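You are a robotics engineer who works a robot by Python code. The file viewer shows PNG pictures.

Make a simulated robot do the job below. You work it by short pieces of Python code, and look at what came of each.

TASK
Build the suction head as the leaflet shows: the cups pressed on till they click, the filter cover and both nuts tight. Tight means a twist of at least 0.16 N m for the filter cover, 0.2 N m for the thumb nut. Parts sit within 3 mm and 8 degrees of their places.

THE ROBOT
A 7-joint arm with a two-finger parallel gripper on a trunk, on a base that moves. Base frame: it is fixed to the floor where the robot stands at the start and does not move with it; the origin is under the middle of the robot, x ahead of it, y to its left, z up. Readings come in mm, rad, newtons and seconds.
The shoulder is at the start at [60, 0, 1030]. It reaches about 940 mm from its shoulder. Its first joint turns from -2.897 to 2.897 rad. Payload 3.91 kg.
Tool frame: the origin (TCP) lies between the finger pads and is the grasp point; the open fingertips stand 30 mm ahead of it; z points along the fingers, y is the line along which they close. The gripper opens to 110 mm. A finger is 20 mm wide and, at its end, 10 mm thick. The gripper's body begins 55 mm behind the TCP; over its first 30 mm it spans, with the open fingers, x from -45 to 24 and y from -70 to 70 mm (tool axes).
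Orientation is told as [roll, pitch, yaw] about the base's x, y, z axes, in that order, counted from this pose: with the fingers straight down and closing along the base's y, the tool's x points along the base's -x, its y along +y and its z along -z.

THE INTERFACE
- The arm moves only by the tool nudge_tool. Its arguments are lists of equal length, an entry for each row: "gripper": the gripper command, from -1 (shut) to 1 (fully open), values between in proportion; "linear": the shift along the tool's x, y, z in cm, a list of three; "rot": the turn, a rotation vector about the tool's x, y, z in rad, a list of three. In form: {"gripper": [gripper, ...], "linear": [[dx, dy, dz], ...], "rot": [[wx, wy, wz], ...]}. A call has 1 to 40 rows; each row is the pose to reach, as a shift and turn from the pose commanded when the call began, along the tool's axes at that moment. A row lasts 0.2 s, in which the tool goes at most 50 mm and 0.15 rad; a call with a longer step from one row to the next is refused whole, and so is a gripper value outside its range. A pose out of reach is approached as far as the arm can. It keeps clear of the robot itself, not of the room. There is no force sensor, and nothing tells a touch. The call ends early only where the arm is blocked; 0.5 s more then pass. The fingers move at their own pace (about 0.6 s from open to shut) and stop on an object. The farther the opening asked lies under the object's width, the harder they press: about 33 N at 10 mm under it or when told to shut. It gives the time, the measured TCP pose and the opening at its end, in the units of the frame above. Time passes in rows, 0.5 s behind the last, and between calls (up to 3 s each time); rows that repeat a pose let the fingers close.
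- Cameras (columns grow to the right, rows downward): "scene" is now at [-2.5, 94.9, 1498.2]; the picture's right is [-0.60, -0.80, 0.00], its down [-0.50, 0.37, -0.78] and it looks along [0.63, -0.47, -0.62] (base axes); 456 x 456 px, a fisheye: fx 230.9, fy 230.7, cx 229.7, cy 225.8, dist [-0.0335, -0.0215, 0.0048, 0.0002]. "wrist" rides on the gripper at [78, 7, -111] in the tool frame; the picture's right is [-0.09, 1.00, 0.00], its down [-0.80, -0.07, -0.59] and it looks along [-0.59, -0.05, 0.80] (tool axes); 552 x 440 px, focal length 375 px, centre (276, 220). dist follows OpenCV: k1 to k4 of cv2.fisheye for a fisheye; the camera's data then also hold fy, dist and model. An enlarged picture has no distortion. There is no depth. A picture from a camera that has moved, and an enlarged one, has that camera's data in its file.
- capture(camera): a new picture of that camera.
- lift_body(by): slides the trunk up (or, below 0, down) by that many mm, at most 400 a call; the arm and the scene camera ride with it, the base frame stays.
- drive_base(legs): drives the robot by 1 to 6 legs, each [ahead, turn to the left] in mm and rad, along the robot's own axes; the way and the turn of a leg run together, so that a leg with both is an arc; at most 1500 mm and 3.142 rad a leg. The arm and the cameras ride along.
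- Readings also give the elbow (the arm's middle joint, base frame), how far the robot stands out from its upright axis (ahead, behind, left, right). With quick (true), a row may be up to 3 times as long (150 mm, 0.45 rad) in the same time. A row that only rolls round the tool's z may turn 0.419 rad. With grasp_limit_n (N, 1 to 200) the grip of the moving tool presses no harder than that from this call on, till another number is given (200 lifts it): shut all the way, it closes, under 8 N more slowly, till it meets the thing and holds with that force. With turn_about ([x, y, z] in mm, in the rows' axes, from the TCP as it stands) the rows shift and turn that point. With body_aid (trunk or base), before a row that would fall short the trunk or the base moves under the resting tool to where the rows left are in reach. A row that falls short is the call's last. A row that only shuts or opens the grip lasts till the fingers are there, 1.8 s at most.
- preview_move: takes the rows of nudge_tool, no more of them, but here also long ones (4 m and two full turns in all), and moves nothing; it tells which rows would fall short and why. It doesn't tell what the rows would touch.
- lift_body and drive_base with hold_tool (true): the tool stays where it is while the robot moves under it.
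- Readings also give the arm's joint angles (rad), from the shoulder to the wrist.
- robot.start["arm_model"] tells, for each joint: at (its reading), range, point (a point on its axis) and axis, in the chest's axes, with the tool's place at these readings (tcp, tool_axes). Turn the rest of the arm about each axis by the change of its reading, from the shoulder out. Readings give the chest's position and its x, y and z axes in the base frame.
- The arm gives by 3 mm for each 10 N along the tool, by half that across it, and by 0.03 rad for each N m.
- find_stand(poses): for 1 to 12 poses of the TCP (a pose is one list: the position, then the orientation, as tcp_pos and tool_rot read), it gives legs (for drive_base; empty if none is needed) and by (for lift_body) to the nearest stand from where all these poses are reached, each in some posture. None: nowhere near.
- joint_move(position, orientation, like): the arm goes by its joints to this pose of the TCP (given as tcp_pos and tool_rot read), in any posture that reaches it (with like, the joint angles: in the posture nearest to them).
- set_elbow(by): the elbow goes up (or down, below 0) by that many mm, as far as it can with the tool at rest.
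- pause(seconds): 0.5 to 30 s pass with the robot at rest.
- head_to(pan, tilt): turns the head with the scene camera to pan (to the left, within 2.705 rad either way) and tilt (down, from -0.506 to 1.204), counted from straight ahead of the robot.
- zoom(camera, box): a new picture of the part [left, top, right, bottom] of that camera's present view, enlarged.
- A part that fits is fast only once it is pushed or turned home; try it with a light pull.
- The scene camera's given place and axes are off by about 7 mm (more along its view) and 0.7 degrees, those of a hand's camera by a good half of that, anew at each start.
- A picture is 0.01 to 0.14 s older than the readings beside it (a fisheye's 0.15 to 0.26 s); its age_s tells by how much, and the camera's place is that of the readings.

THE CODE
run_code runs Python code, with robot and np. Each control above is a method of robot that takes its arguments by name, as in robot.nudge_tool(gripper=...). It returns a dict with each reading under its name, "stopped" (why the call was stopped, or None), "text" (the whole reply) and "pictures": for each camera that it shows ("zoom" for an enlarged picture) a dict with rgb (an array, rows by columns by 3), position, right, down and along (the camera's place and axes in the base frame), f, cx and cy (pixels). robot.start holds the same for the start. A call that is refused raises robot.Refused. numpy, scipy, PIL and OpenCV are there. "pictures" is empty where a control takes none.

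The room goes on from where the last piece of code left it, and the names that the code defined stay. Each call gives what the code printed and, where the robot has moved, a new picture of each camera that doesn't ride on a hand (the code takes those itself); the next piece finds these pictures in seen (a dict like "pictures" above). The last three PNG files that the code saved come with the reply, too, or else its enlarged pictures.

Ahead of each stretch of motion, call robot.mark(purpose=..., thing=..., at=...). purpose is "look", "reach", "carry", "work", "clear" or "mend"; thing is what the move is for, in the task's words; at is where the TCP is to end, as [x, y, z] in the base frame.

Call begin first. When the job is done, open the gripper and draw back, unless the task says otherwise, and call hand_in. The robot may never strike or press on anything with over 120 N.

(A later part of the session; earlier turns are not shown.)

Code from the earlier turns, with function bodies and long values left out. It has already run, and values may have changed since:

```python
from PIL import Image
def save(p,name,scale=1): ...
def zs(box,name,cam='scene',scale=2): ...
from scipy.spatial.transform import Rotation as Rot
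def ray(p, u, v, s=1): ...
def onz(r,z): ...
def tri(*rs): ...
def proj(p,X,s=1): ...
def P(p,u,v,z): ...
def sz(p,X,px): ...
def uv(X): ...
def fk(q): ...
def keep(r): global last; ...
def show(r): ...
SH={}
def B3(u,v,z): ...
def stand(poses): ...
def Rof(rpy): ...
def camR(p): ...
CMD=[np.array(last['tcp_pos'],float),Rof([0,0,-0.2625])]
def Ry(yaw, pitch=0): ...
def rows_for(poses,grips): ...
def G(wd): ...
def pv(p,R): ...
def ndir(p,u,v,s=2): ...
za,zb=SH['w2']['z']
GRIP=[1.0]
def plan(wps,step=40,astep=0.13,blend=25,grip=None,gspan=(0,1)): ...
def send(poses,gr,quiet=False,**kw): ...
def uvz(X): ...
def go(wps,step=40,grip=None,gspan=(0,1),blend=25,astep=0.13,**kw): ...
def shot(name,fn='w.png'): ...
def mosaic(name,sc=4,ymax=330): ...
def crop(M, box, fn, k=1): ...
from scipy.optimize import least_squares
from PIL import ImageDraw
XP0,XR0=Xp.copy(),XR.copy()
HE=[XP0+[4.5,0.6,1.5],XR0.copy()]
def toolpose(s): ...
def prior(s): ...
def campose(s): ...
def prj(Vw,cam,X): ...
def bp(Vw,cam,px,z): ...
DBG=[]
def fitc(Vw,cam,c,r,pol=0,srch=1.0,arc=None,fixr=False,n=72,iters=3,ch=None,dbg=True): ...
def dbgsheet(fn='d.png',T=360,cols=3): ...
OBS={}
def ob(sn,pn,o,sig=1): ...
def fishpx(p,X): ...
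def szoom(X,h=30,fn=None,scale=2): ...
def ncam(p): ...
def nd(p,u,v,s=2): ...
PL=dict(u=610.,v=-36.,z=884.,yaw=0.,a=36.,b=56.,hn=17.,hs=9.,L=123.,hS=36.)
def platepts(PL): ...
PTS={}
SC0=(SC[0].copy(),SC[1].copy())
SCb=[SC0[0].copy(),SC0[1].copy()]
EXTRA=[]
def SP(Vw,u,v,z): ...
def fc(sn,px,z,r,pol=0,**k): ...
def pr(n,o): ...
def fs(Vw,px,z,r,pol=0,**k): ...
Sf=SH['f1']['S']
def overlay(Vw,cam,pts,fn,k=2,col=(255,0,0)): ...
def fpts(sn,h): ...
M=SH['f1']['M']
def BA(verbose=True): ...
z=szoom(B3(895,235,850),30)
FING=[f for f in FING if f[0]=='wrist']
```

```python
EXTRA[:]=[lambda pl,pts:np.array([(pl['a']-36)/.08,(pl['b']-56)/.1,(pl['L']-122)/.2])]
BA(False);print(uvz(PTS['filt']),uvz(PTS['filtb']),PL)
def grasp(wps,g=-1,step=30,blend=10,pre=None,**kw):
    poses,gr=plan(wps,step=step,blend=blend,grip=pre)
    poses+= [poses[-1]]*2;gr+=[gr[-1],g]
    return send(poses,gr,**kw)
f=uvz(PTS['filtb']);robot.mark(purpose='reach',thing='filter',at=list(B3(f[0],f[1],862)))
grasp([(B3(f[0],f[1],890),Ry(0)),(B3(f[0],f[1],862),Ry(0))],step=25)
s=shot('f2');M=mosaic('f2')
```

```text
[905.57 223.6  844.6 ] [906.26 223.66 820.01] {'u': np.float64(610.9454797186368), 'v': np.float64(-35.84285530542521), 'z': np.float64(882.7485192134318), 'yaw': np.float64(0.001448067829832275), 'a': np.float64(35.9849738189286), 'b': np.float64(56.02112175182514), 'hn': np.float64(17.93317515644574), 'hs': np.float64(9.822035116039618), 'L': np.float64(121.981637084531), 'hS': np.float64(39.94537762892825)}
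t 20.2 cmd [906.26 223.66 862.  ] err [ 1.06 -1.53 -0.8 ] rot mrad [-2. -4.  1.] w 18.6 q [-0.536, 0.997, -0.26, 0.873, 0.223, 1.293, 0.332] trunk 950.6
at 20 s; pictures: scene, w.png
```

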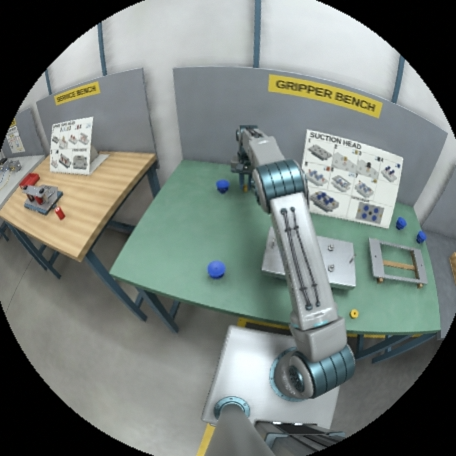

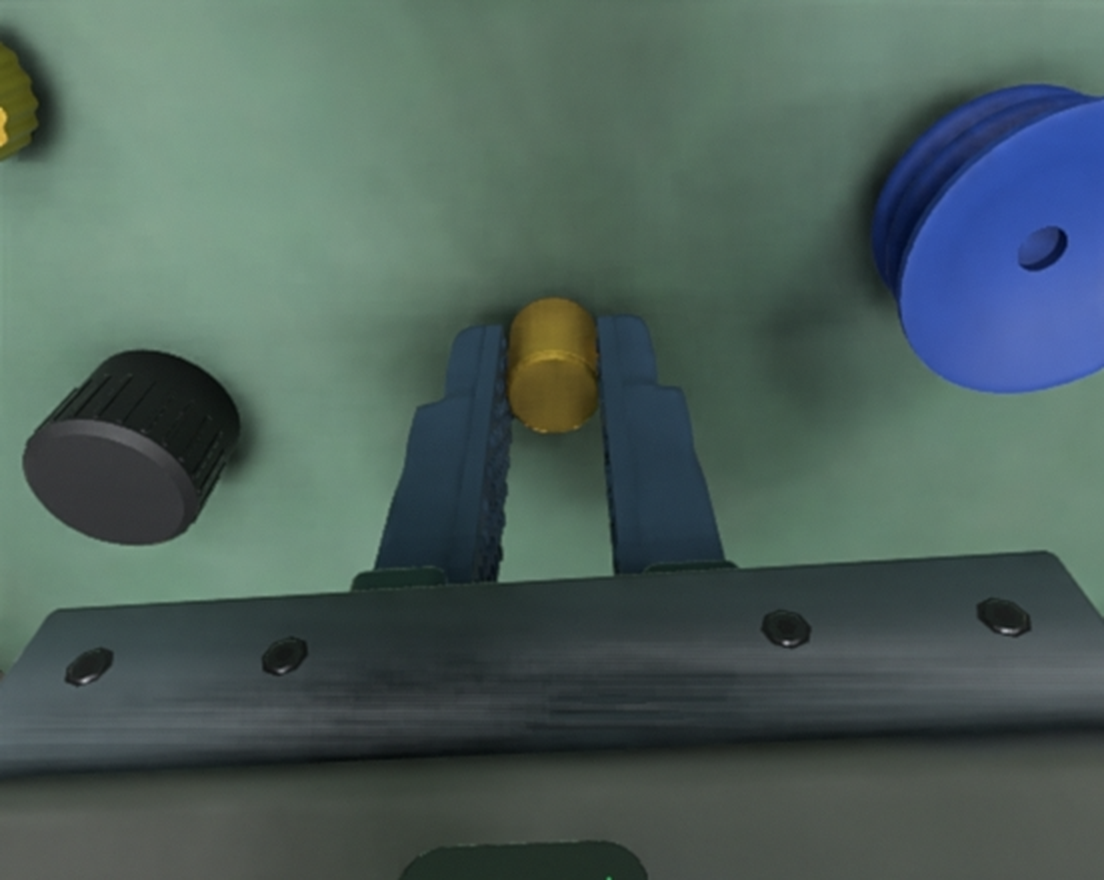

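```python
def fx(sn,X,r,pol=0,**k):
    s=SH[sn];return fitc(s['M'],campose(s),X,r,pol,**k)
ob('f2','covb',fx('f2',PTS['covb'],18.1,0,srch=2.5,arc=(70,220)))
ob('f2','cupL',fx('f2',PTS['cupL'],25,0,srch=2.5,arc=(-70,40)),sig=2)
def intool(sn,X):
    p,R=toolpose(SH[sn]);return R.T@(X-p)
def atsize(sn,o,r):
    cm=campose(SH[sn]);return cm[0]+cm[1]@np.r_[o['d'],1]*r/o['size']
o=pr('fb',fx('f2',PTS['filtb'],10,0,srch=2,arc=(115,245)));print(intool('f2',o['c']),intool('f2',atsize('f2',o,10)))
o=pr('ft',fx('f2',PTS['filt'],10,0,srch=2,arc=(-60,60)));print(intool('f2',o['c']),intool('f2',atsize('f2',o,10)))
dbgsheet(cols=4,T=270)
so=uvz(PTS['sock']);robot.mark(purpose='carry',thing='filter',at=list(B3(so[0],so[1],927)))
c=uvz(CMD[0])
poses,gr=plan([(B3(c[0]-10,c[1]-8,950),Ry(0)),(B3(so[0]+40,so[1]+35,990),Ry(0)),(B3(so[0],so[1],975),Ry(0)),(B3(so[0],so[1],958),Ry(0))],blend=25)
send(poses+[poses[-1]],gr+[gr[-1]])
s=shot('f3');M=mosaic('f3')
```

```text
f2 covb [920.92 124.44 819.51] d=36.12 med=0.01 inl=1.00
f2 cupL [879.58 307.06 858.75] d=49.95 med=0.02 inl=0.95
fb [907.79 222.47 820.01] d=20.13 med=0.02 inl=1.00
[-0.9  -0.08 41.63] [-0.36 -0.04 40.65]
ft [906.96 222.56 844.6 ] d=19.67 med=0.03 inl=0.75
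[-0.15 -0.03 17.03] [-1.56 -0.16 19.2 ]
t 23.5 cmd [610.95 -35.84 958.  ] err [-0.39 -2.51 -0.9 ] rot mrad [-2. -4.  1.] w 18.6 q [-0.515, -0.056, -0.417, 2.234, -0.03, 0.956, 0.115] trunk 950.5
at 23 s; pictures: scene, d.png, w.png
```

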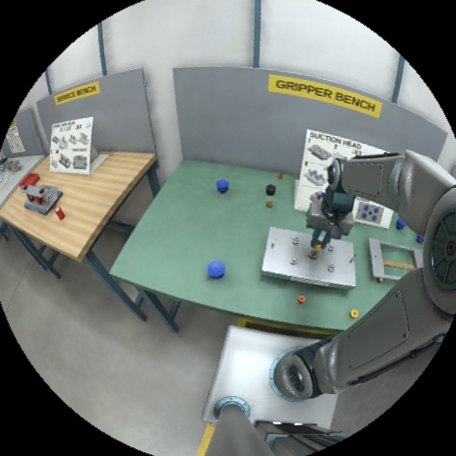

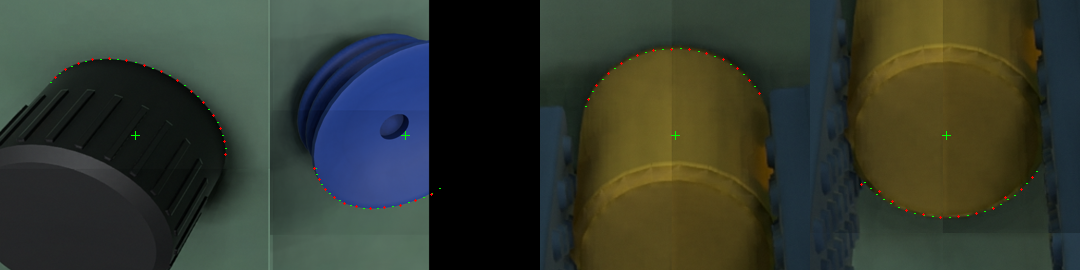

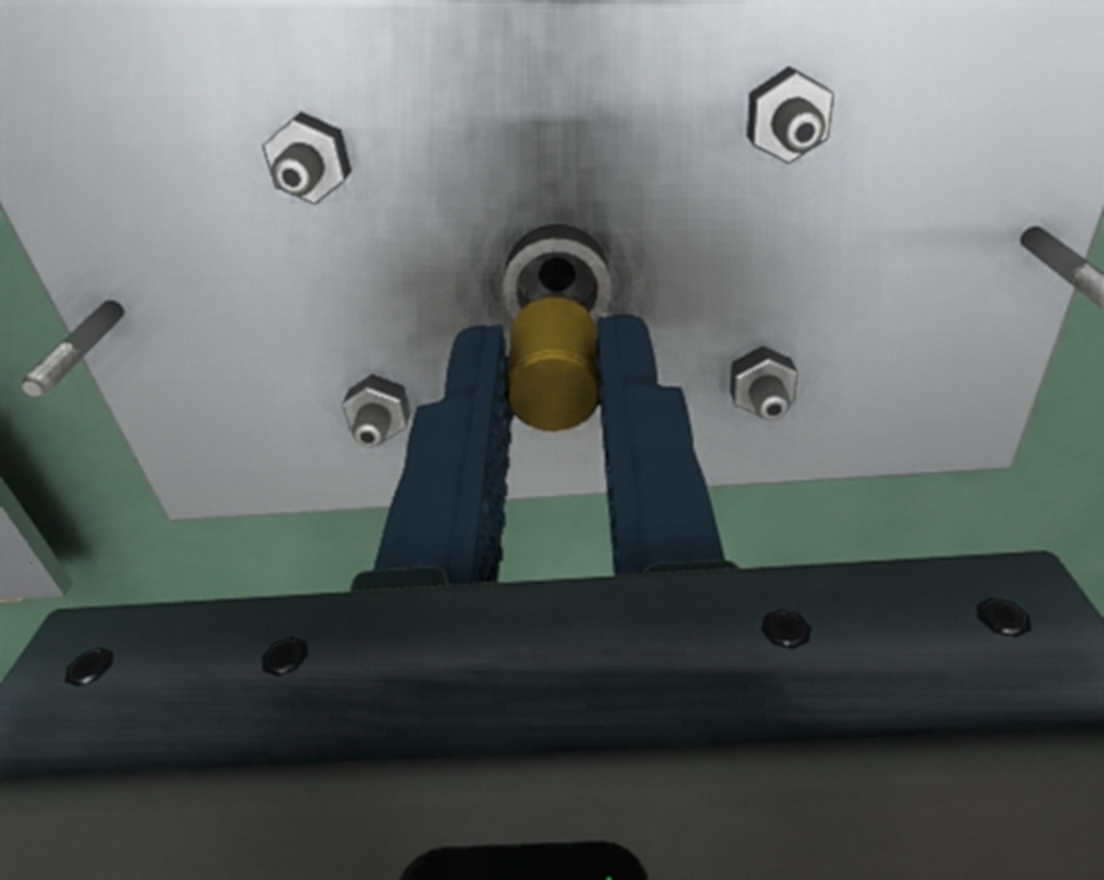

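```python
BIAS=np.array(B3(0.2,-1.6,0.2))
def prior(s):
    Rt=Rof(s['r']['tool_rot']);pt=np.array(s['r']['tcp_pos'],float)
    Rc=Rot.from_matrix(camR(s['pic'])).as_matrix()@XR0.T
    R=Rot.from_matrix([Rt,Rc]).mean().as_matrix()
    pc=s['pic']['position']-R@XP0
    return 0.55*pt+0.45*pc,R
def plateobs(sn,names=('fr','fl','br','bl','hole','studR','studL'),srch=1.6):
    s=SH[sn];M=s['M']
    spec=dict(fr=(2.13,1),fl=(2.13,1),br=(2.13,1),bl=(2.13,1),hole=(4.9,1),studR=(2,-1),studL=(2,-1))
    for n in names:
        px=prj(M,campose(s),PTS[n])[0]
        if not(20<px[0]<M['rgb'].shape[1]-20 and 20<px[1]<M['rgb'].shape[0]-20): continue
        o=fx(sn,PTS[n],*spec[n],srch=srch)
        o=fx(sn,o['c'],*spec[n],srch=0.6,dbg=False)
        if o['inl']>0.85 and abs(o['r']-spec[n][0])<0.15: ob(sn,n,o)
        else: pr('rejected '+n,o)
plateobs('f3')
BA()
for k,s in SH.items():
    if 'pose' in s and 'cmd' in s: print(k,'pose-cmd',uvz(s['pose'][0]-s['cmd'][0]),uvz(Rot.from_matrix(s['pose'][1]@s['cmd'][1].T).as_rotvec()*1000),'read-pose',uvz(s['r']['tcp_pos']-s['pose'][0]))
def fromtool(sn,x):
    p,R=toolpose(SH[sn]);return p+R@np.array(x,float)
o=pr('fb',fx('f3',fromtool('f3',[-.5,0,41.2]),10,0,srch=1.5,arc=(115,245)));print(intool('f3',o['c']),intool('f3',atsize('f3',o,10)))
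o=pr('ft',fx('f3',fromtool('f3',[-.5,0,17]),9.85,0,srch=1.5,arc=(-60,60)));print(intool('f3',o['c']),intool('f3',atsize('f3',o,10)))
print('sock',uvz(PTS['sock']))
dbgsheet(cols=4,T=270)
z=szoom(PTS['sock']+[0,0,20],20,'b.png')
```

```text
f3 fr [575.19 -93.25 900.68] d=4.31 med=0.01 inl=1.00
f3 fl [575.16  18.98 900.68] d=4.32 med=0.00 inl=1.00
f3 br [647.28 -93.2  900.68] d=4.29 med=0.01 inl=1.00
f3 bl [647.28  18.99 900.68] d=4.29 med=0.01 inl=1.00
f3 hole [611.22 -37.12 882.75] d=9.89 med=0.01 inl=1.00
f3 studR [ 611.22 -159.25  922.69] d=3.98 med=0.01 inl=1.00
cost 11.0 HE [  83.29    7.71 -111.23] [ 3.21 -3.22  0.09] sd [0.42 0.22 0.8  0.93 1.49 1.34] SC [-12.04   5.41   7.61  -0.77   2.85   0.33] fg [ 9.61  0.66 29.84]
{'u': (610.97, 0.54), 'v': (-36.66, 0.41), 'z': (883.34, 0.91), 'yaw': (0.0004, 0.0), 'a': (35.99, 0.04), 'b': (56.01, 0.06), 'hn': (17.9, 0.11), 'hs': (9.79, 0.17), 'L': (121.99, 0.13), 'hS': (39.85, 0.16)}
nutB [843.62 117.5  833.84] [0.59 0.44 0.99]
filt [906.85 222.6  844.35] [0.86 0.43 1.47]
cupL [879.47 306.57 858.79] [0.63 0.42 0.95]
covb [921.29 123.04 818.89] [0.7  0.63 1.19]
filtb [907.56 222.65 819.72] [0.83 0.43 1.48]
p1 pose-cmd [-0.31 -1.03  1.6 ] [-1.7   0.43  3.27] read-pose [-0.39  0.16  0.1 ]
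f1 pose-cmd [ 1.83 -2.71  0.95] [-2.7  -2.2   2.23] read-pose [-0.84  0.04 -0.05]
f2 pose-cmd [ 0.25 -1.72 -0.03] [-1.54 -3.37  2.94] read-pose [ 0.81  0.18 -0.77]
f3 pose-cmd [-0.16 -1.5  -0.51] [-1.51 -3.63  3.29] read-pose [-0.23 -1.01 -0.39]
fb [611.49 -37.39 916.29] d=20.14 med=0.07 inl=0.92
[-0.56  0.01 41.2 ] [ 0.02  0.06 40.16]
ft [610.84 -37.38 940.49] d=19.62 med=0.02 inl=1.00
[ 0.   -0.01 17.  ] [-1.6  -0.16 19.47]
sock [610.97 -36.66 893.13]
at 23 s; pictures: d.png, b.png
```

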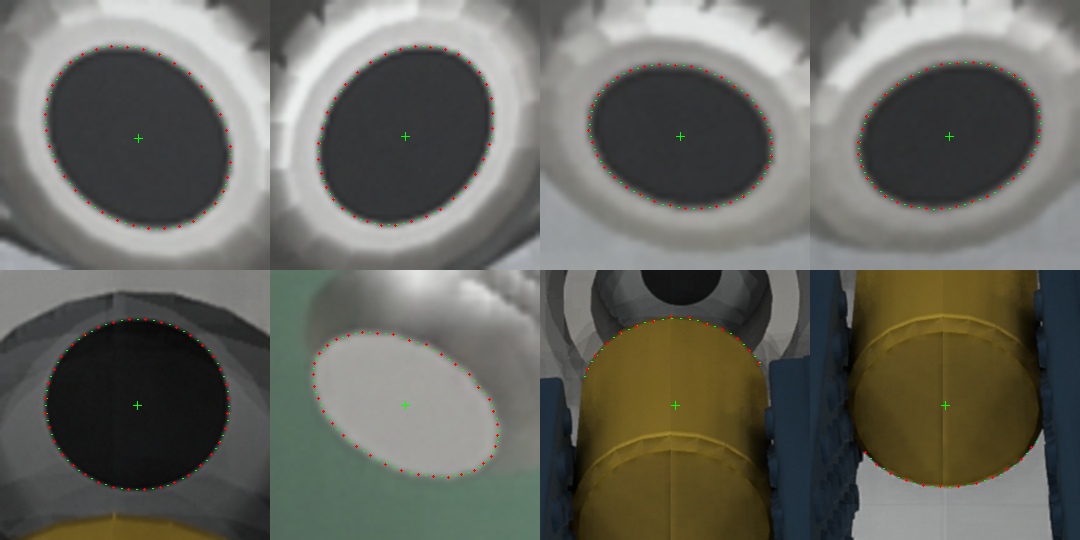

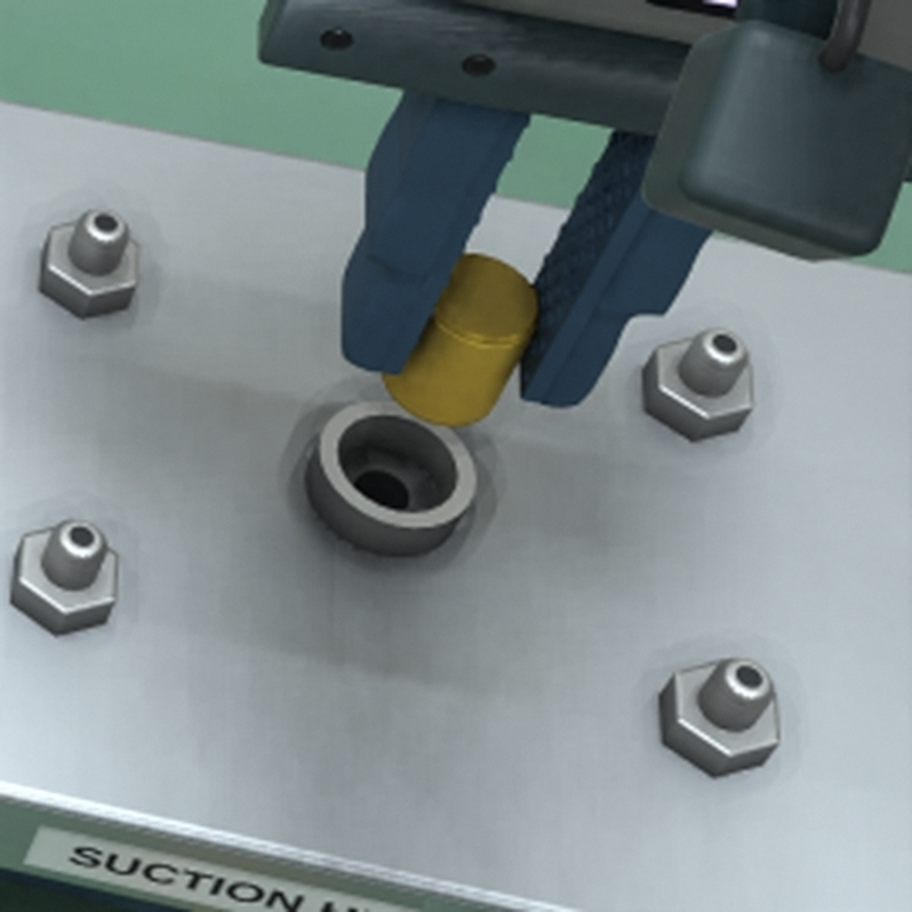

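```python
def shift(du=0,dv=0,dz=0): return CMD[0]+B3(du,dv,dz)
def locate(sn,names=('fr','fl','br','bl','hole','studR','studL'),quiet=True):
    """tool pose from the plate's features (plate and mount held fixed)"""
    s=SH[sn];p0,R0_=prior(s);s.pop('pose',None)
    n0=len(DBG);plateobs(sn,names)
    if quiet: del DBG[n0:]
    return solvepose(sn)
def solvepose(sn):
    s=SH[sn];p0,R0_=prior(s)
    use=[(pn,d,sg) for (a,pn),(d,sg,_) in OBS.items() if a==sn and pn in PTS]
    def res(x):
        R=Rot.from_rotvec(x[3:]/1000).as_matrix()@R0_;p=p0+x[:3];cp,cR=p+R@HE[0],R@HE[1]
        out=[x/np.r_[[.7]*3,[1.]*3]]
        for pn,d,sg in use:
            q=(PTS[pn]-cp)@cR;out.append((q[:2]/q[2]-d)/(sg*0.00025))
        return np.concatenate(out)
    o=least_squares(res,np.zeros(6),loss='soft_l1',f_scale=2)
    s['pose']=(p0+o.x[:3],Rot.from_rotvec(o.x[3:]/1000).as_matrix()@R0_)
    print(sn,'n',len(use),'cost %.1f'%o.cost,'pose',uvz(s['pose'][0]),'pose-cmd',uvz(s['pose'][0]-s['cmd'][0]),uvz(Rot.from_matrix(s['pose'][1]@s['cmd'][1].T).as_rotvec()*1000))
    return s['pose']
t=shift(-0.3,0.7,-19.5)
send([(CMD[0]*.3+t*.7+B3(-.1,.2,0),CMD[1]),(t,CMD[1])],[-1,-1])
s=shot('f4',None);M=mosaic('f4');locate('f4',('fr','fl','br','bl'))
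print('filter bottom - socket',uvz(fromtool('f4',[-.3,0,42])-PTS['sock']))
crop(M,[400,220,720,460],'a.png',1.5)
z=szoom(PTS['sock']+[0,0,10],16,'b.png')
```

```text
t 24.1 cmd [610.65 -35.14 938.5 ] err [-0.19 -0.95 -0.4 ] rot mrad [-2. -4. -0.] w 18.6 q [-0.51, -0.026, -0.421, 2.265, -0.016, 0.897, 0.101] trunk 950.5
f4 fr [575.01 -91.68 901.24] d=4.31 med=0.01 inl=1.00
f4 fl [575.08  20.17 901.24] d=4.31 med=0.00 inl=1.00
f4 br [646.88 -91.71 901.24] d=4.28 med=0.01 inl=1.00
f4 bl [646.96  20.11 901.24] d=4.29 med=0.01 inl=1.00
f4 n 4 cost 1.3 pose [610.4  -37.03 938.87] pose-cmd [-0.24 -1.88  0.37] [-1.25 -3.1   2.06]
filter bottom - socket [-0.14 -0.41  3.75]
at 24 s; pictures: scene, a.png, b.png
```

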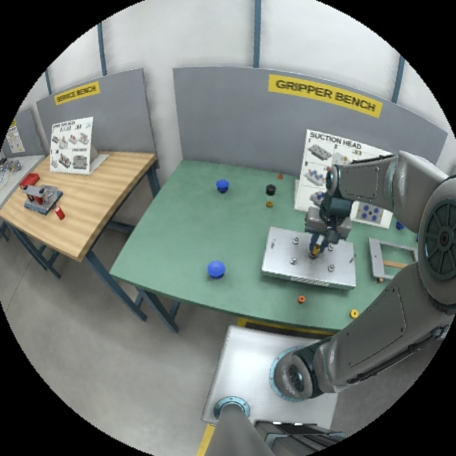

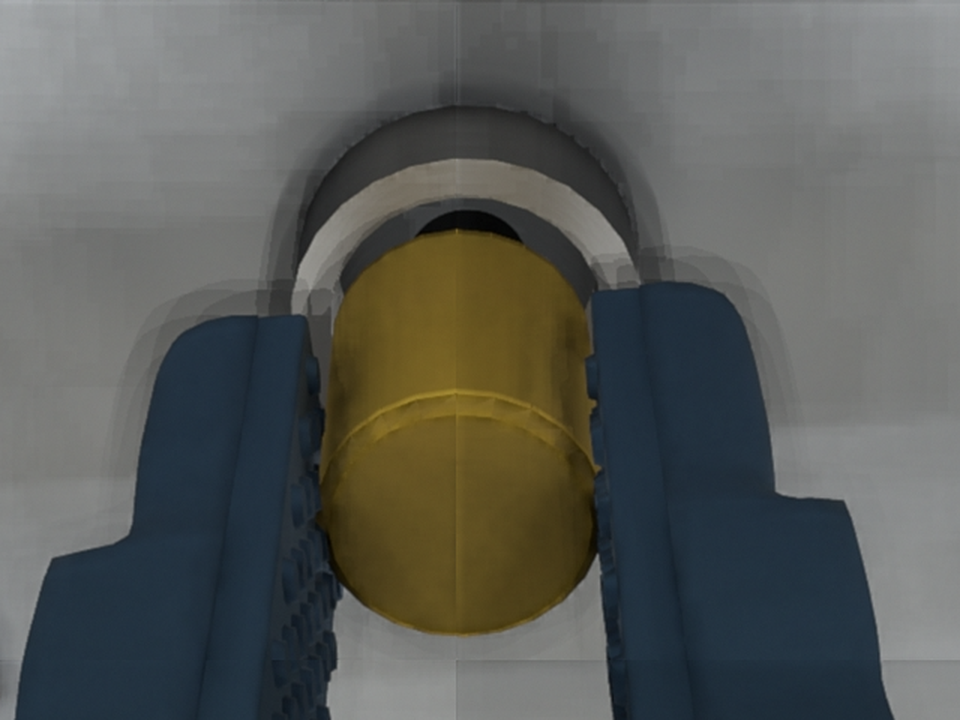

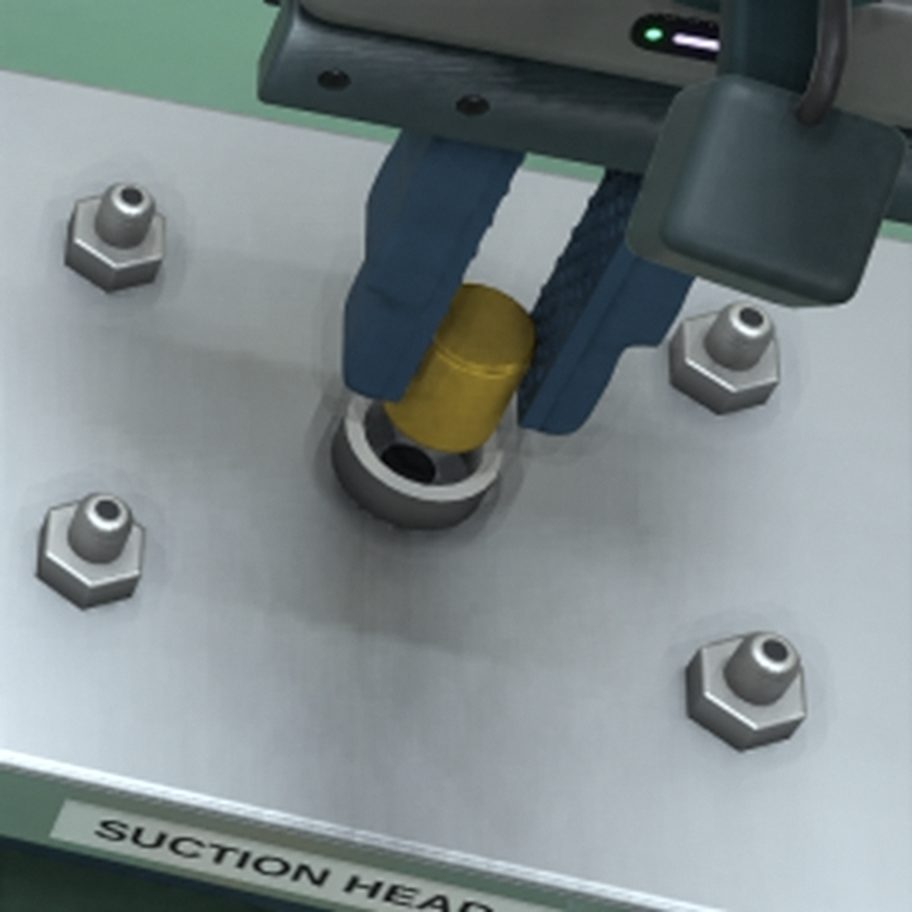

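```python
robot.mark(purpose='carry',thing='filter',at=list(shift(.15,.4,-14.3)))
send([(shift(.15,.5,-3),CMD[1]),(shift(.15,.45,-8),CMD[1]),(shift(.15,.4,-12),CMD[1]),(shift(.15,.4,-14.5),CMD[1])],[-1]*4)
s=shot('f5',None);M=mosaic('f5');locate('f5',('fr','fl','br','bl'))
print('filter bottom - socket',uvz(fromtool('f5',[-.3,0,42])-PTS['sock']))
o=pr('ft',fx('f5',fromtool('f5',[-.5,0,17]),9.85,0,srch=1.5,arc=(-60,60),dbg=False));print(intool('f5',o['c']))
crop(M,[400,220,720,460],'a.png',1.5)
```

```text
t 25.1 cmd [610.8  -34.74 924.  ] err [-0.21 -1.42  1.7 ] rot mrad [-2. -2.  1.] w 18.6 q [-0.506, -0.002, -0.421, 2.285, -0.003, 0.857, 0.087] trunk 950.5
f5 fr [575.01 -91.46 901.24] d=4.30 med=0.00 inl=1.00
f5 fl [575.07  20.15 901.24] d=4.31 med=0.00 inl=1.00
f5 br [646.72 -91.48 901.24] d=4.27 med=0.01 inl=1.00
f5 bl [646.78  20.09 901.24] d=4.28 med=0.01 inl=1.00
f5 n 4 cost 1.7 pose [610.51 -36.76 926.38] pose-cmd [-0.28 -2.02  2.38] [-1.62 -2.56  3.24]
filter bottom - socket [-0.05 -0.17 -8.75]
ft [610.46 -36.81 909.38] d=19.83 med=0.02 inl=0.96
[ 0.1  -0.02 17.  ]
at 25 s; pictures: scene, a.png
```

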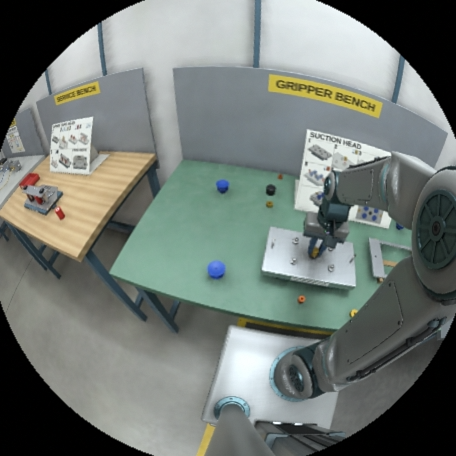

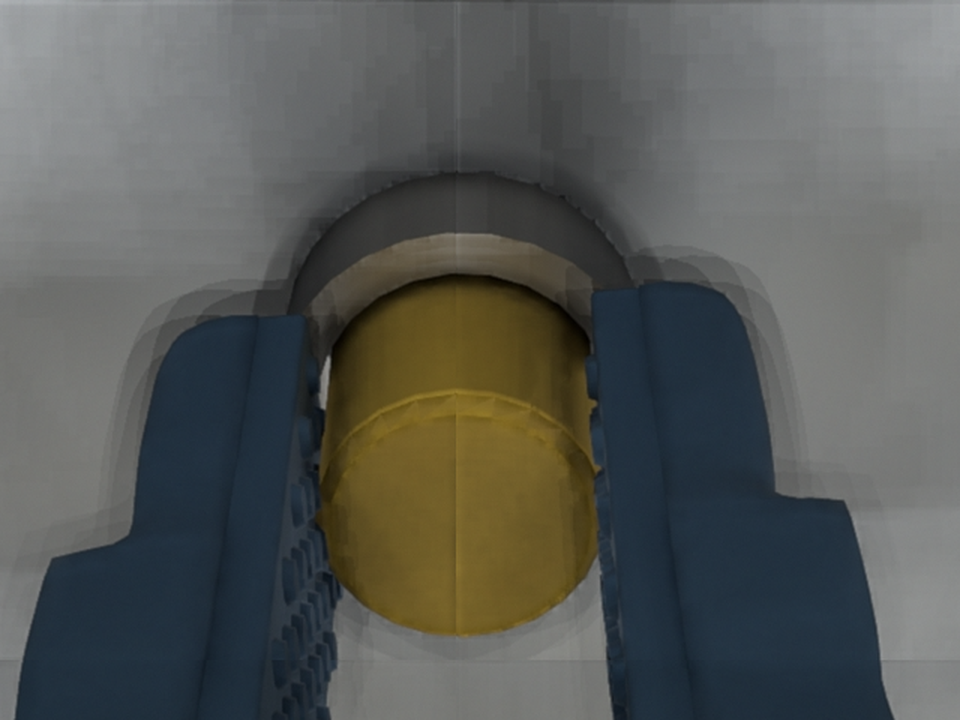

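```python
CMD[0]=CMD[0]+B3(0.2,-1.8,0.2)
def release(wd,up=0):
    p=(shift(0,0,up),CMD[1].copy())
    return ([p,p],[GRIP[0],G(wd)]) if up else ([p],[G(wd)])
def chain(pre,wps,**k):
    """rows `pre`, then a path on from their end"""
    sv=(CMD[0].copy(),CMD[1].copy(),GRIP[0])
    CMD[0],CMD[1]=pre[0][-1];GRIP[0]=pre[1][-1]
    try: poses,gr=plan(wps,**k)
    finally: CMD[0],CMD[1],GRIP[0]=sv
    return pre[0]+poses,pre[1]+gr
c=uvz(CMD[0]);cv=uvz(PTS['covb'])
robot.mark(purpose='clear',thing='filter',at=list(B3(c[0],c[1],975)))
send(*chain(release(60,up=2),[(B3(c[0],c[1],975),Ry(0))],step=35))
robot.mark(purpose='reach',thing='filter cover',at=list(B3(cv[0],cv[1],858)))
go([(B3(c[0]+60,c[1]+30,985),Ry(0)),(B3(cv[0]-15,cv[1]-5,935),Ry(0)),(B3(cv[0],cv[1],915),Ry(0)),(B3(cv[0],cv[1],890),Ry(0))],blend=20)
s=shot('c1');M=mosaic('c1')
o=pr('cover',fx('c1',PTS['covb'],18.1,0,srch=2.5,arc=(110,250)));print(uvz(o['c']-toolpose(s)[0]))
z=szoom(PTS['sock']+[0,0,10],16,'b.png')
```

```text
t 26.7 cmd [611.   -36.54 975.  ] err [ 0.14  0.63 -0.6 ] rot mrad [-2. -4.  1.] w 60.1 q [-0.508, -0.08, -0.4, 2.201, -0.04, 1.012, 0.129] trunk 950.5
t 29.3 cmd [921.29 123.04 890.  ] err [0.78 1.95 0.6 ] rot mrad [-2. -2.  1.] w 60.1 q [-0.424, 0.908, -0.302, 0.972, 0.244, 1.292, 0.166] trunk 950.4
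cover [920.51 123.8  818.89] d=36.49 med=0.01 inl=1.00
[ -1.63  -1.33 -71.79]
at 29 s; pictures: scene, w.png, b.png
```

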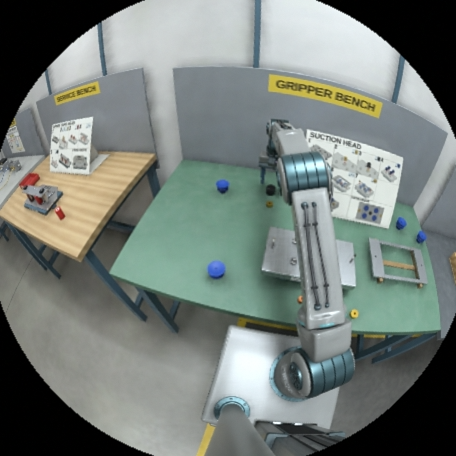

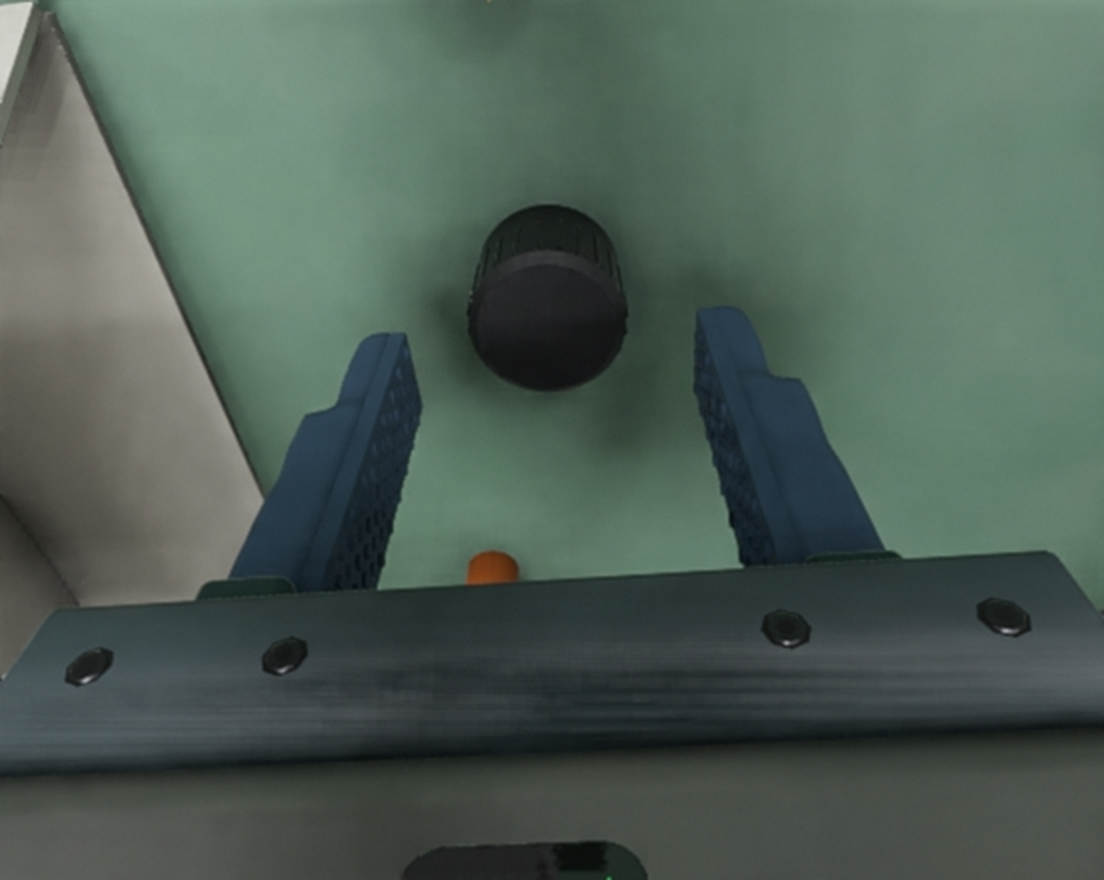

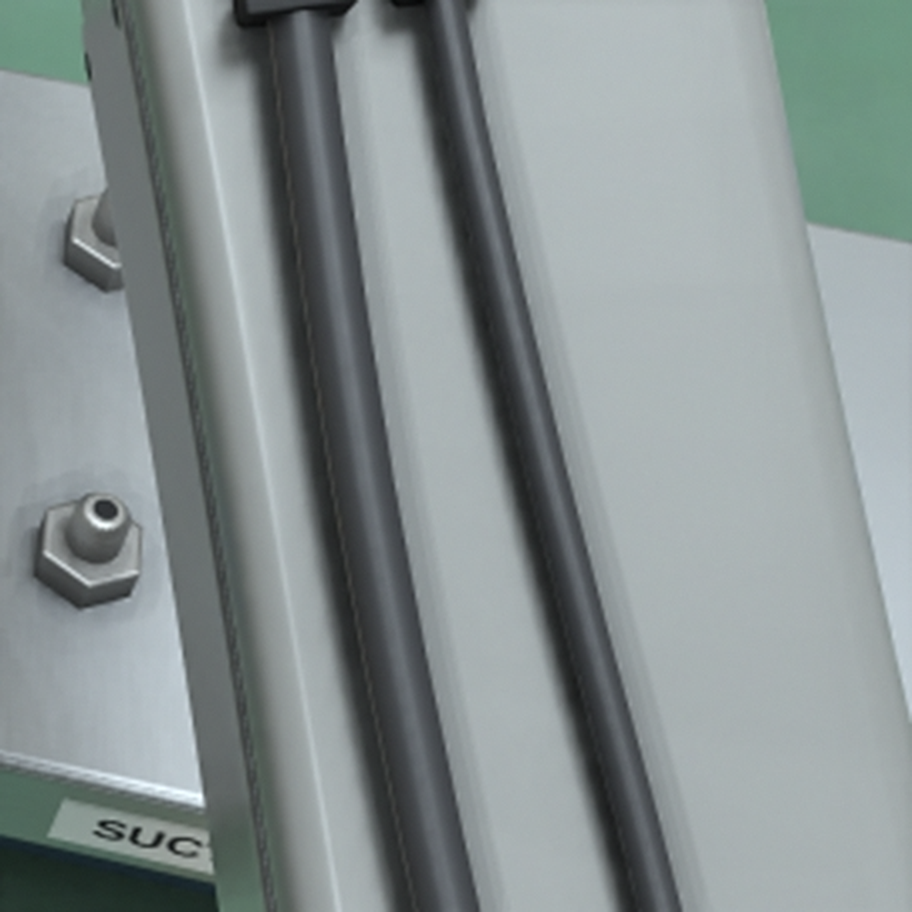

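```python
ob('c1','covb',o);DBG.clear()
grasp([(shift(-1.4,-1.3,-12),Ry(0)),(shift(-1.4,-1.3,-32),Ry(0))],step=18,blend=5)
s=shot('c2');M=mosaic('c2')
o=pr('cover bot',fx('c2',fromtool('c2',[0,0,39.5]),18.1,0,srch=2,arc=(115,245)));print(intool('c2',o['c']),intool('c2',atsize('c2',o,18.1)))
o=pr('cover top',fx('c2',fromtool('c2',[0,0,11.5]),18.1,0,srch=2,arc=(-60,60)));print(intool('c2',o['c']),intool('c2',atsize('c2',o,18.1)))
o=pr('cover flat',fx('c2',fromtool('c2',[0,0,10]),16.4,0,srch=1,arc=(100,260)));print(intool('c2',o['c']))
dbgsheet()
```

```text
c1 covb [920.51 123.8  818.89] d=36.49 med=0.01 inl=1.00
t 31.1 cmd [919.89 121.74 858.  ] err [0.38 1.1  0.5 ] rot mrad [-2. -2.  1.] w 35.2 q [-0.426, 0.923, -0.295, 1.035, 0.248, 1.213, 0.155] trunk 950.4
cover bot [921.37 123.04 819.09] d=36.54 med=0.01 inl=1.00
[-0.8  -0.11 39.5 ] [-0.01 -0.04 38.09]
cover top [920.68 122.97 847.09] d=38.34 med=0.10 inl=0.62
[-0.16 -0.21 11.5 ] [4.49 0.23 4.66]
cover flat [920.97 123.1  848.59] d=36.30 med=0.02 inl=0.80
[-0.45 -0.08 10.  ]
at 31 s; pictures: scene, w.png, d.png
```

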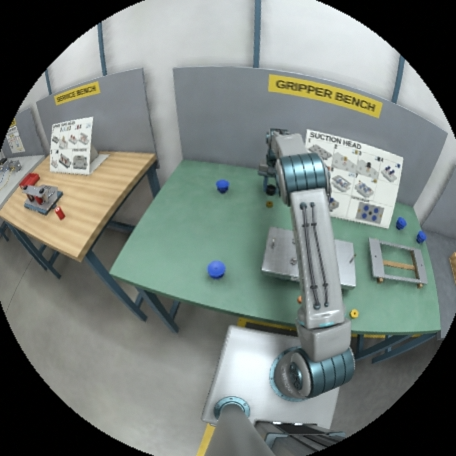

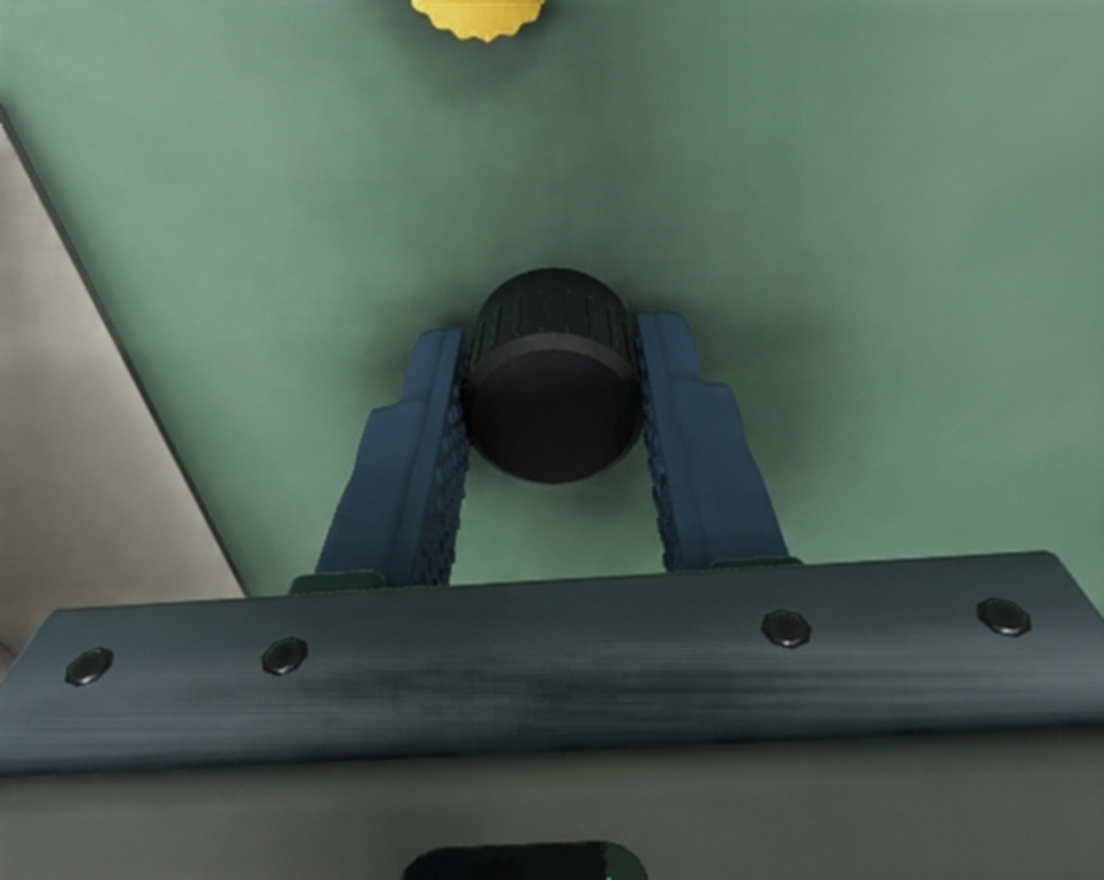

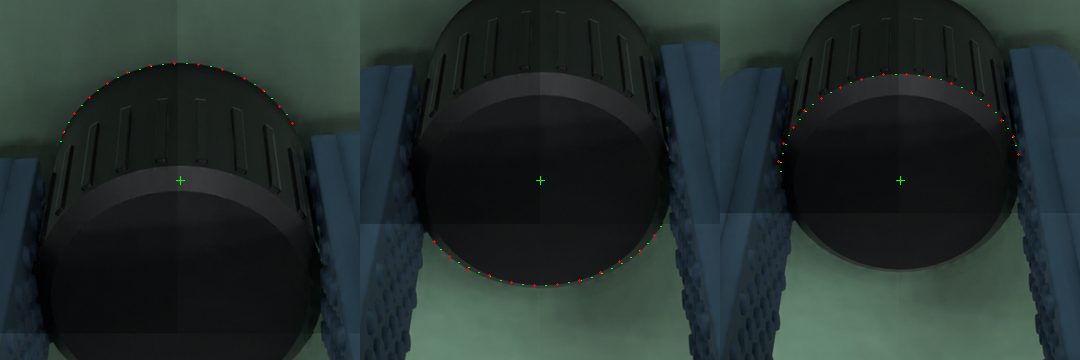

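```python
c=uvz(CMD[0]);so=uvz(PTS['sock'])
wps=[(B3(c[0]-12,c[1]-5,940),Ry(0.4)),(B3(800,60,985),Ry(1.3)),(B3(so[0]+40,so[1]+20,988),Ry(2.4)),(B3(so[0],so[1],978),Ry(2.75)),(B3(so[0],so[1],958),Ry(2.85))]
poses,gr=plan(wps,blend=20,astep=0.14)
print(len(poses),robot.preview_move(**rows_for(poses,gr))['text'])
robot.mark(purpose='carry',thing='filter cover',at=list(B3(so[0],so[1],928)))
send(poses+[poses[-1]],gr+[-1])
s=shot('c3');M=mosaic('c3');locate('c3',quiet=False)
dbgsheet(cols=4,T=270)
z=szoom(PTS['sock']+[0,0,20],16,'b.png')
```

```text
22 every row is in reach
t 36.1 cmd [610.97 -36.66 958.  ] err [ 0.85 -1.03 -1.9 ] rot mrad [-2.2 -0.4 -3. ] w 35.2 q [-0.084, -0.047, -0.002, 2.225, -0.002, 0.963, -2.761] trunk 949.2
c3 fr [574.06 -93.04 901.24] d=4.27 med=0.01 inl=1.00
rejected fl [574.86  19.97 901.24] d=3.66 med=0.18 inl=0.51
c3 br [645.78 -93.02 901.24] d=4.29 med=0.01 inl=1.00
c3 bl [645.78  18.52 901.24] d=4.28 med=0.01 inl=1.00
rejected hole [611.53 -36.85 883.34] d=9.96 med=0.26 inl=0.39
c3 studL [610.05  83.94 923.19] d=3.95 med=0.02 inl=1.00
c3 n 4 cost 3.3 pose [613.25 -37.57 957.48] pose-cmd [ 2.28 -0.91 -0.52] [-1.88  1.06 -1.16]
at 36 s; pictures: scene, w.png, d.png, b.png
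```

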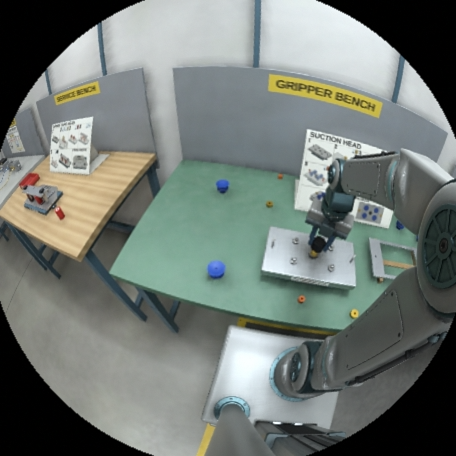

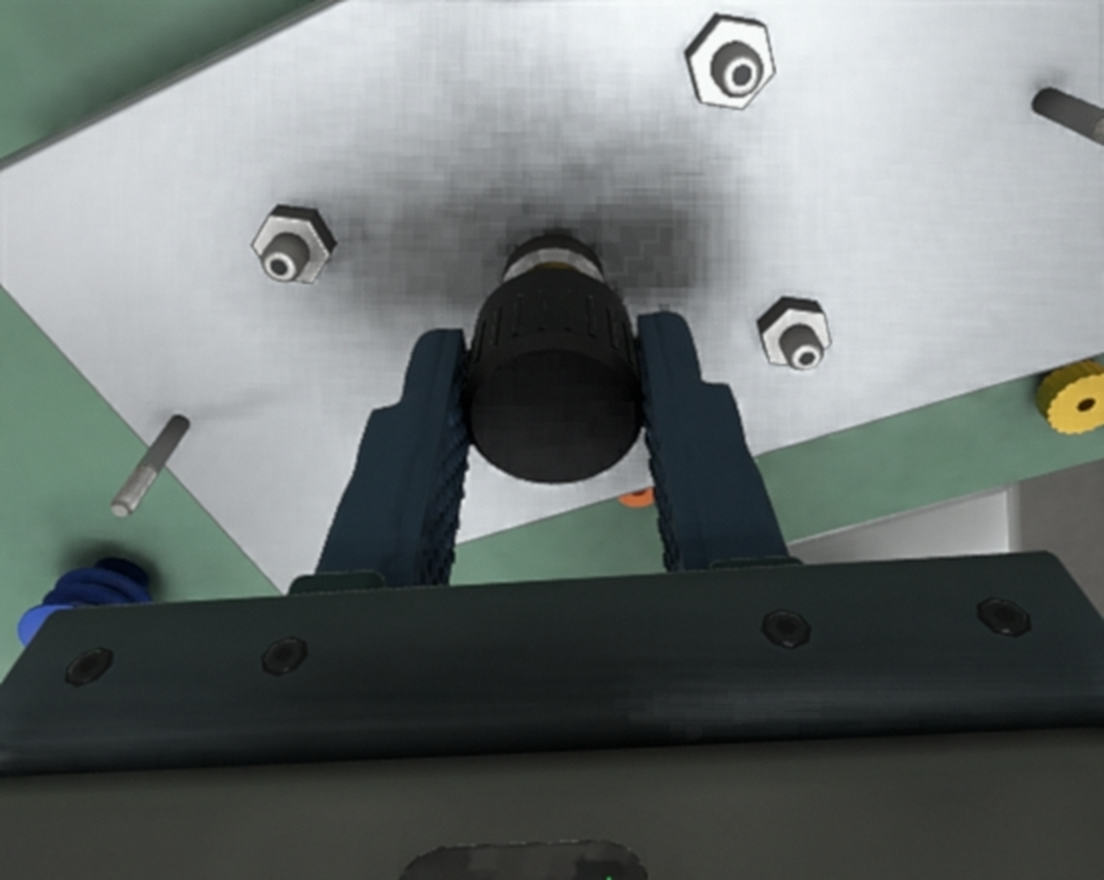

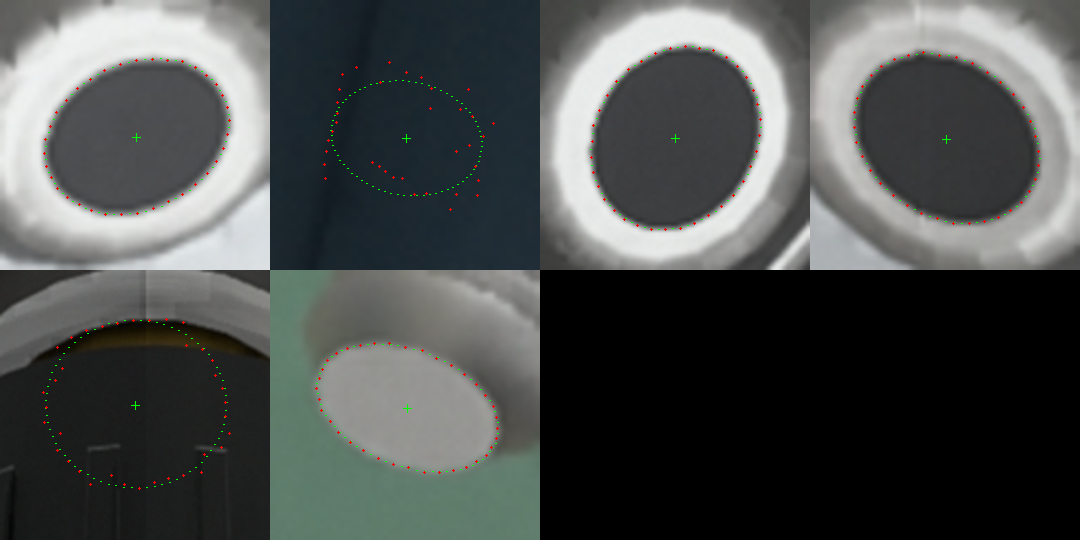

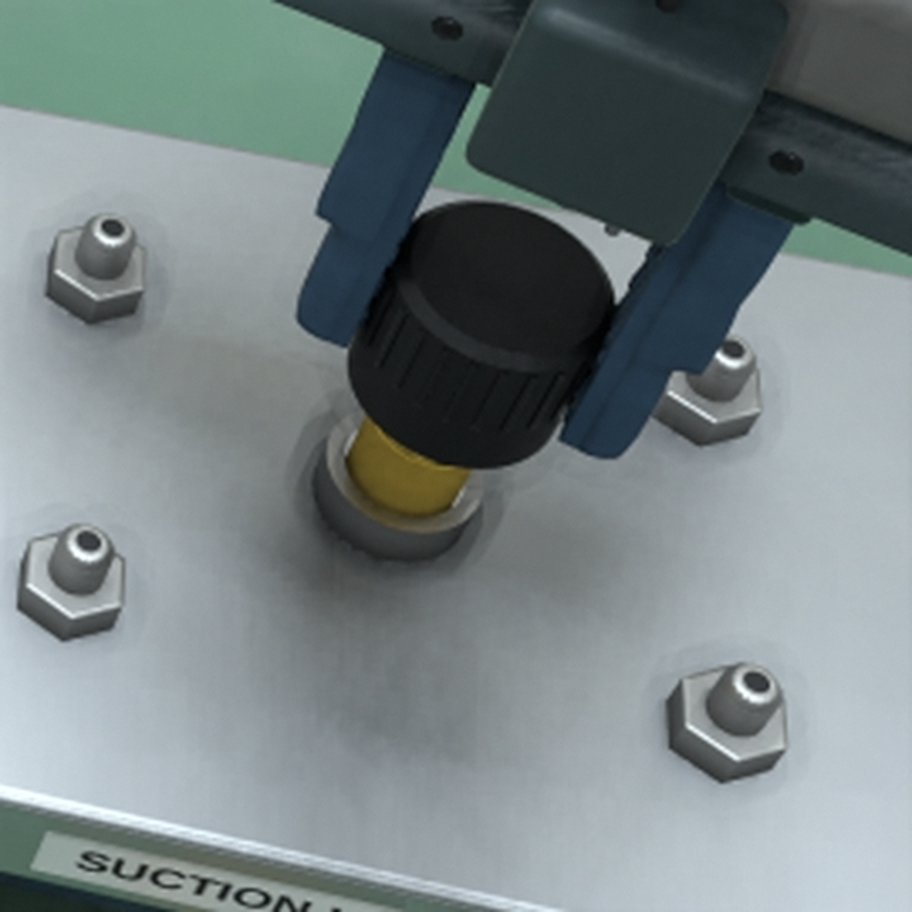

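```python
BA()
for k,s in SH.items():
    if 'pose' in s and 'cmd' in s: print(k,'pose-cmd',uvz(s['pose'][0]-s['cmd'][0]),uvz(Rot.from_matrix(s['pose'][1]@s['cmd'][1].T).as_rotvec()*1000),'read-pose',uvz(s['r']['tcp_pos']-s['pose'][0]))
for sn in ['c2','c3']:
    o=pr('cover bot',fx(sn,fromtool(sn,[0,0,39.2]),18.15,0,srch=1.5,arc=(115,245) if sn=='c2' else (278,408),fixr=True));print(intool(sn,o['c']))
print('off',uvz(o['c']-PTS['sock']))
Sz=szoom(PTS['sock']+[0,0,20],16)
o2=pr('S cover',fitc(Sz,SCb,o['c'],18.15,0,srch=1.5,arc=(100,250),fixr=True))
for n in ['fl','bl','fr']: print(n,uvz(fitc(Sz,SCb,PTS[n],2.13,1,srch=1,dbg=False)['c']-PTS[n]))
dbgsheet()
```

```text
cost 17.5 HE [  83.71    7.73 -111.72] [ 3.41 -3.8   0.09] sd [0.3  0.18 0.68 0.65 0.88 1.26] SC [-12.46   5.79   7.62  -0.73   2.4    0.18] fg [ 9.65  0.82 29.84]
{'u': (610.59, 0.34), 'v': (-36.36, 0.28), 'z': (883.61, 0.74), 'yaw': (0.0, 0.0), 'a': (36.0, 0.04), 'b': (55.99, 0.06), 'hn': (17.89, 0.11), 'hs': (9.77, 0.17), 'L': (121.97, 0.13), 'hS': (39.79, 0.14)}
nutB [843.03 117.75 834.41] [0.47 0.37 0.91]
filt [906.15 222.74 845.05] [0.78 0.37 1.41]
cupL [878.89 306.68 859.25] [0.53 0.38 0.86]
covb [920.48 123.41 819.8 ] [0.57 0.48 1.08]
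filtb [906.88 222.79 820.42] [0.74 0.37 1.42]
p1 pose-cmd [-0.38 -0.72  1.25] [-1.51  0.45  2.92] read-pose [-0.32 -0.16  0.45]
f1 pose-cmd [ 1.59 -2.56  0.8 ] [-2.56 -2.1   2.12] read-pose [-0.6  -0.11  0.1 ]
f2 pose-cmd [ 0.02 -1.61 -0.07] [-1.52 -3.35  2.94] read-pose [ 1.04  0.08 -0.73]
f3 pose-cmd [-0.21 -1.2  -0.83] [-1.2  -3.59  2.99] read-pose [-0.18 -1.3  -0.07]
f4 pose-cmd [-0.27 -1.58  0.07] [-1.11 -2.99  1.69] read-pose [ 0.09  0.62 -0.47]
f5 pose-cmd [-0.31 -1.71  2.07] [-1.48 -2.41  2.88] read-pose [ 0.09  0.29 -0.37]
c1 pose-cmd [1.21 1.71 0.85] [-1.12 -1.46  2.96] read-pose [-0.43  0.24 -0.25]
c3 pose-cmd [ 1.58 -0.49 -0.84] [-2.36  1.02 -1.46] read-pose [-0.72 -0.54 -1.06]
cover bot [921.   123.02 819.39] d=36.30 med=0.02 inl=1.00
[-0.42 -0.13 39.2 ]
cover bot [612.18 -37.01 917.96] d=36.30 med=0.03 inl=0.85
[-0.38 -0.13 39.2 ]
off [ 1.59 -0.65 24.57]
S cover [612.94 -37.84 917.96] d=36.30 med=0.04 inl=0.97
fl [ 0.31 -0.11  0.  ]
bl [ 0.38 -0.07  0.  ]
fr [ 0.31 -0.19  0.  ]
at 36 s; pictures: d.png
```

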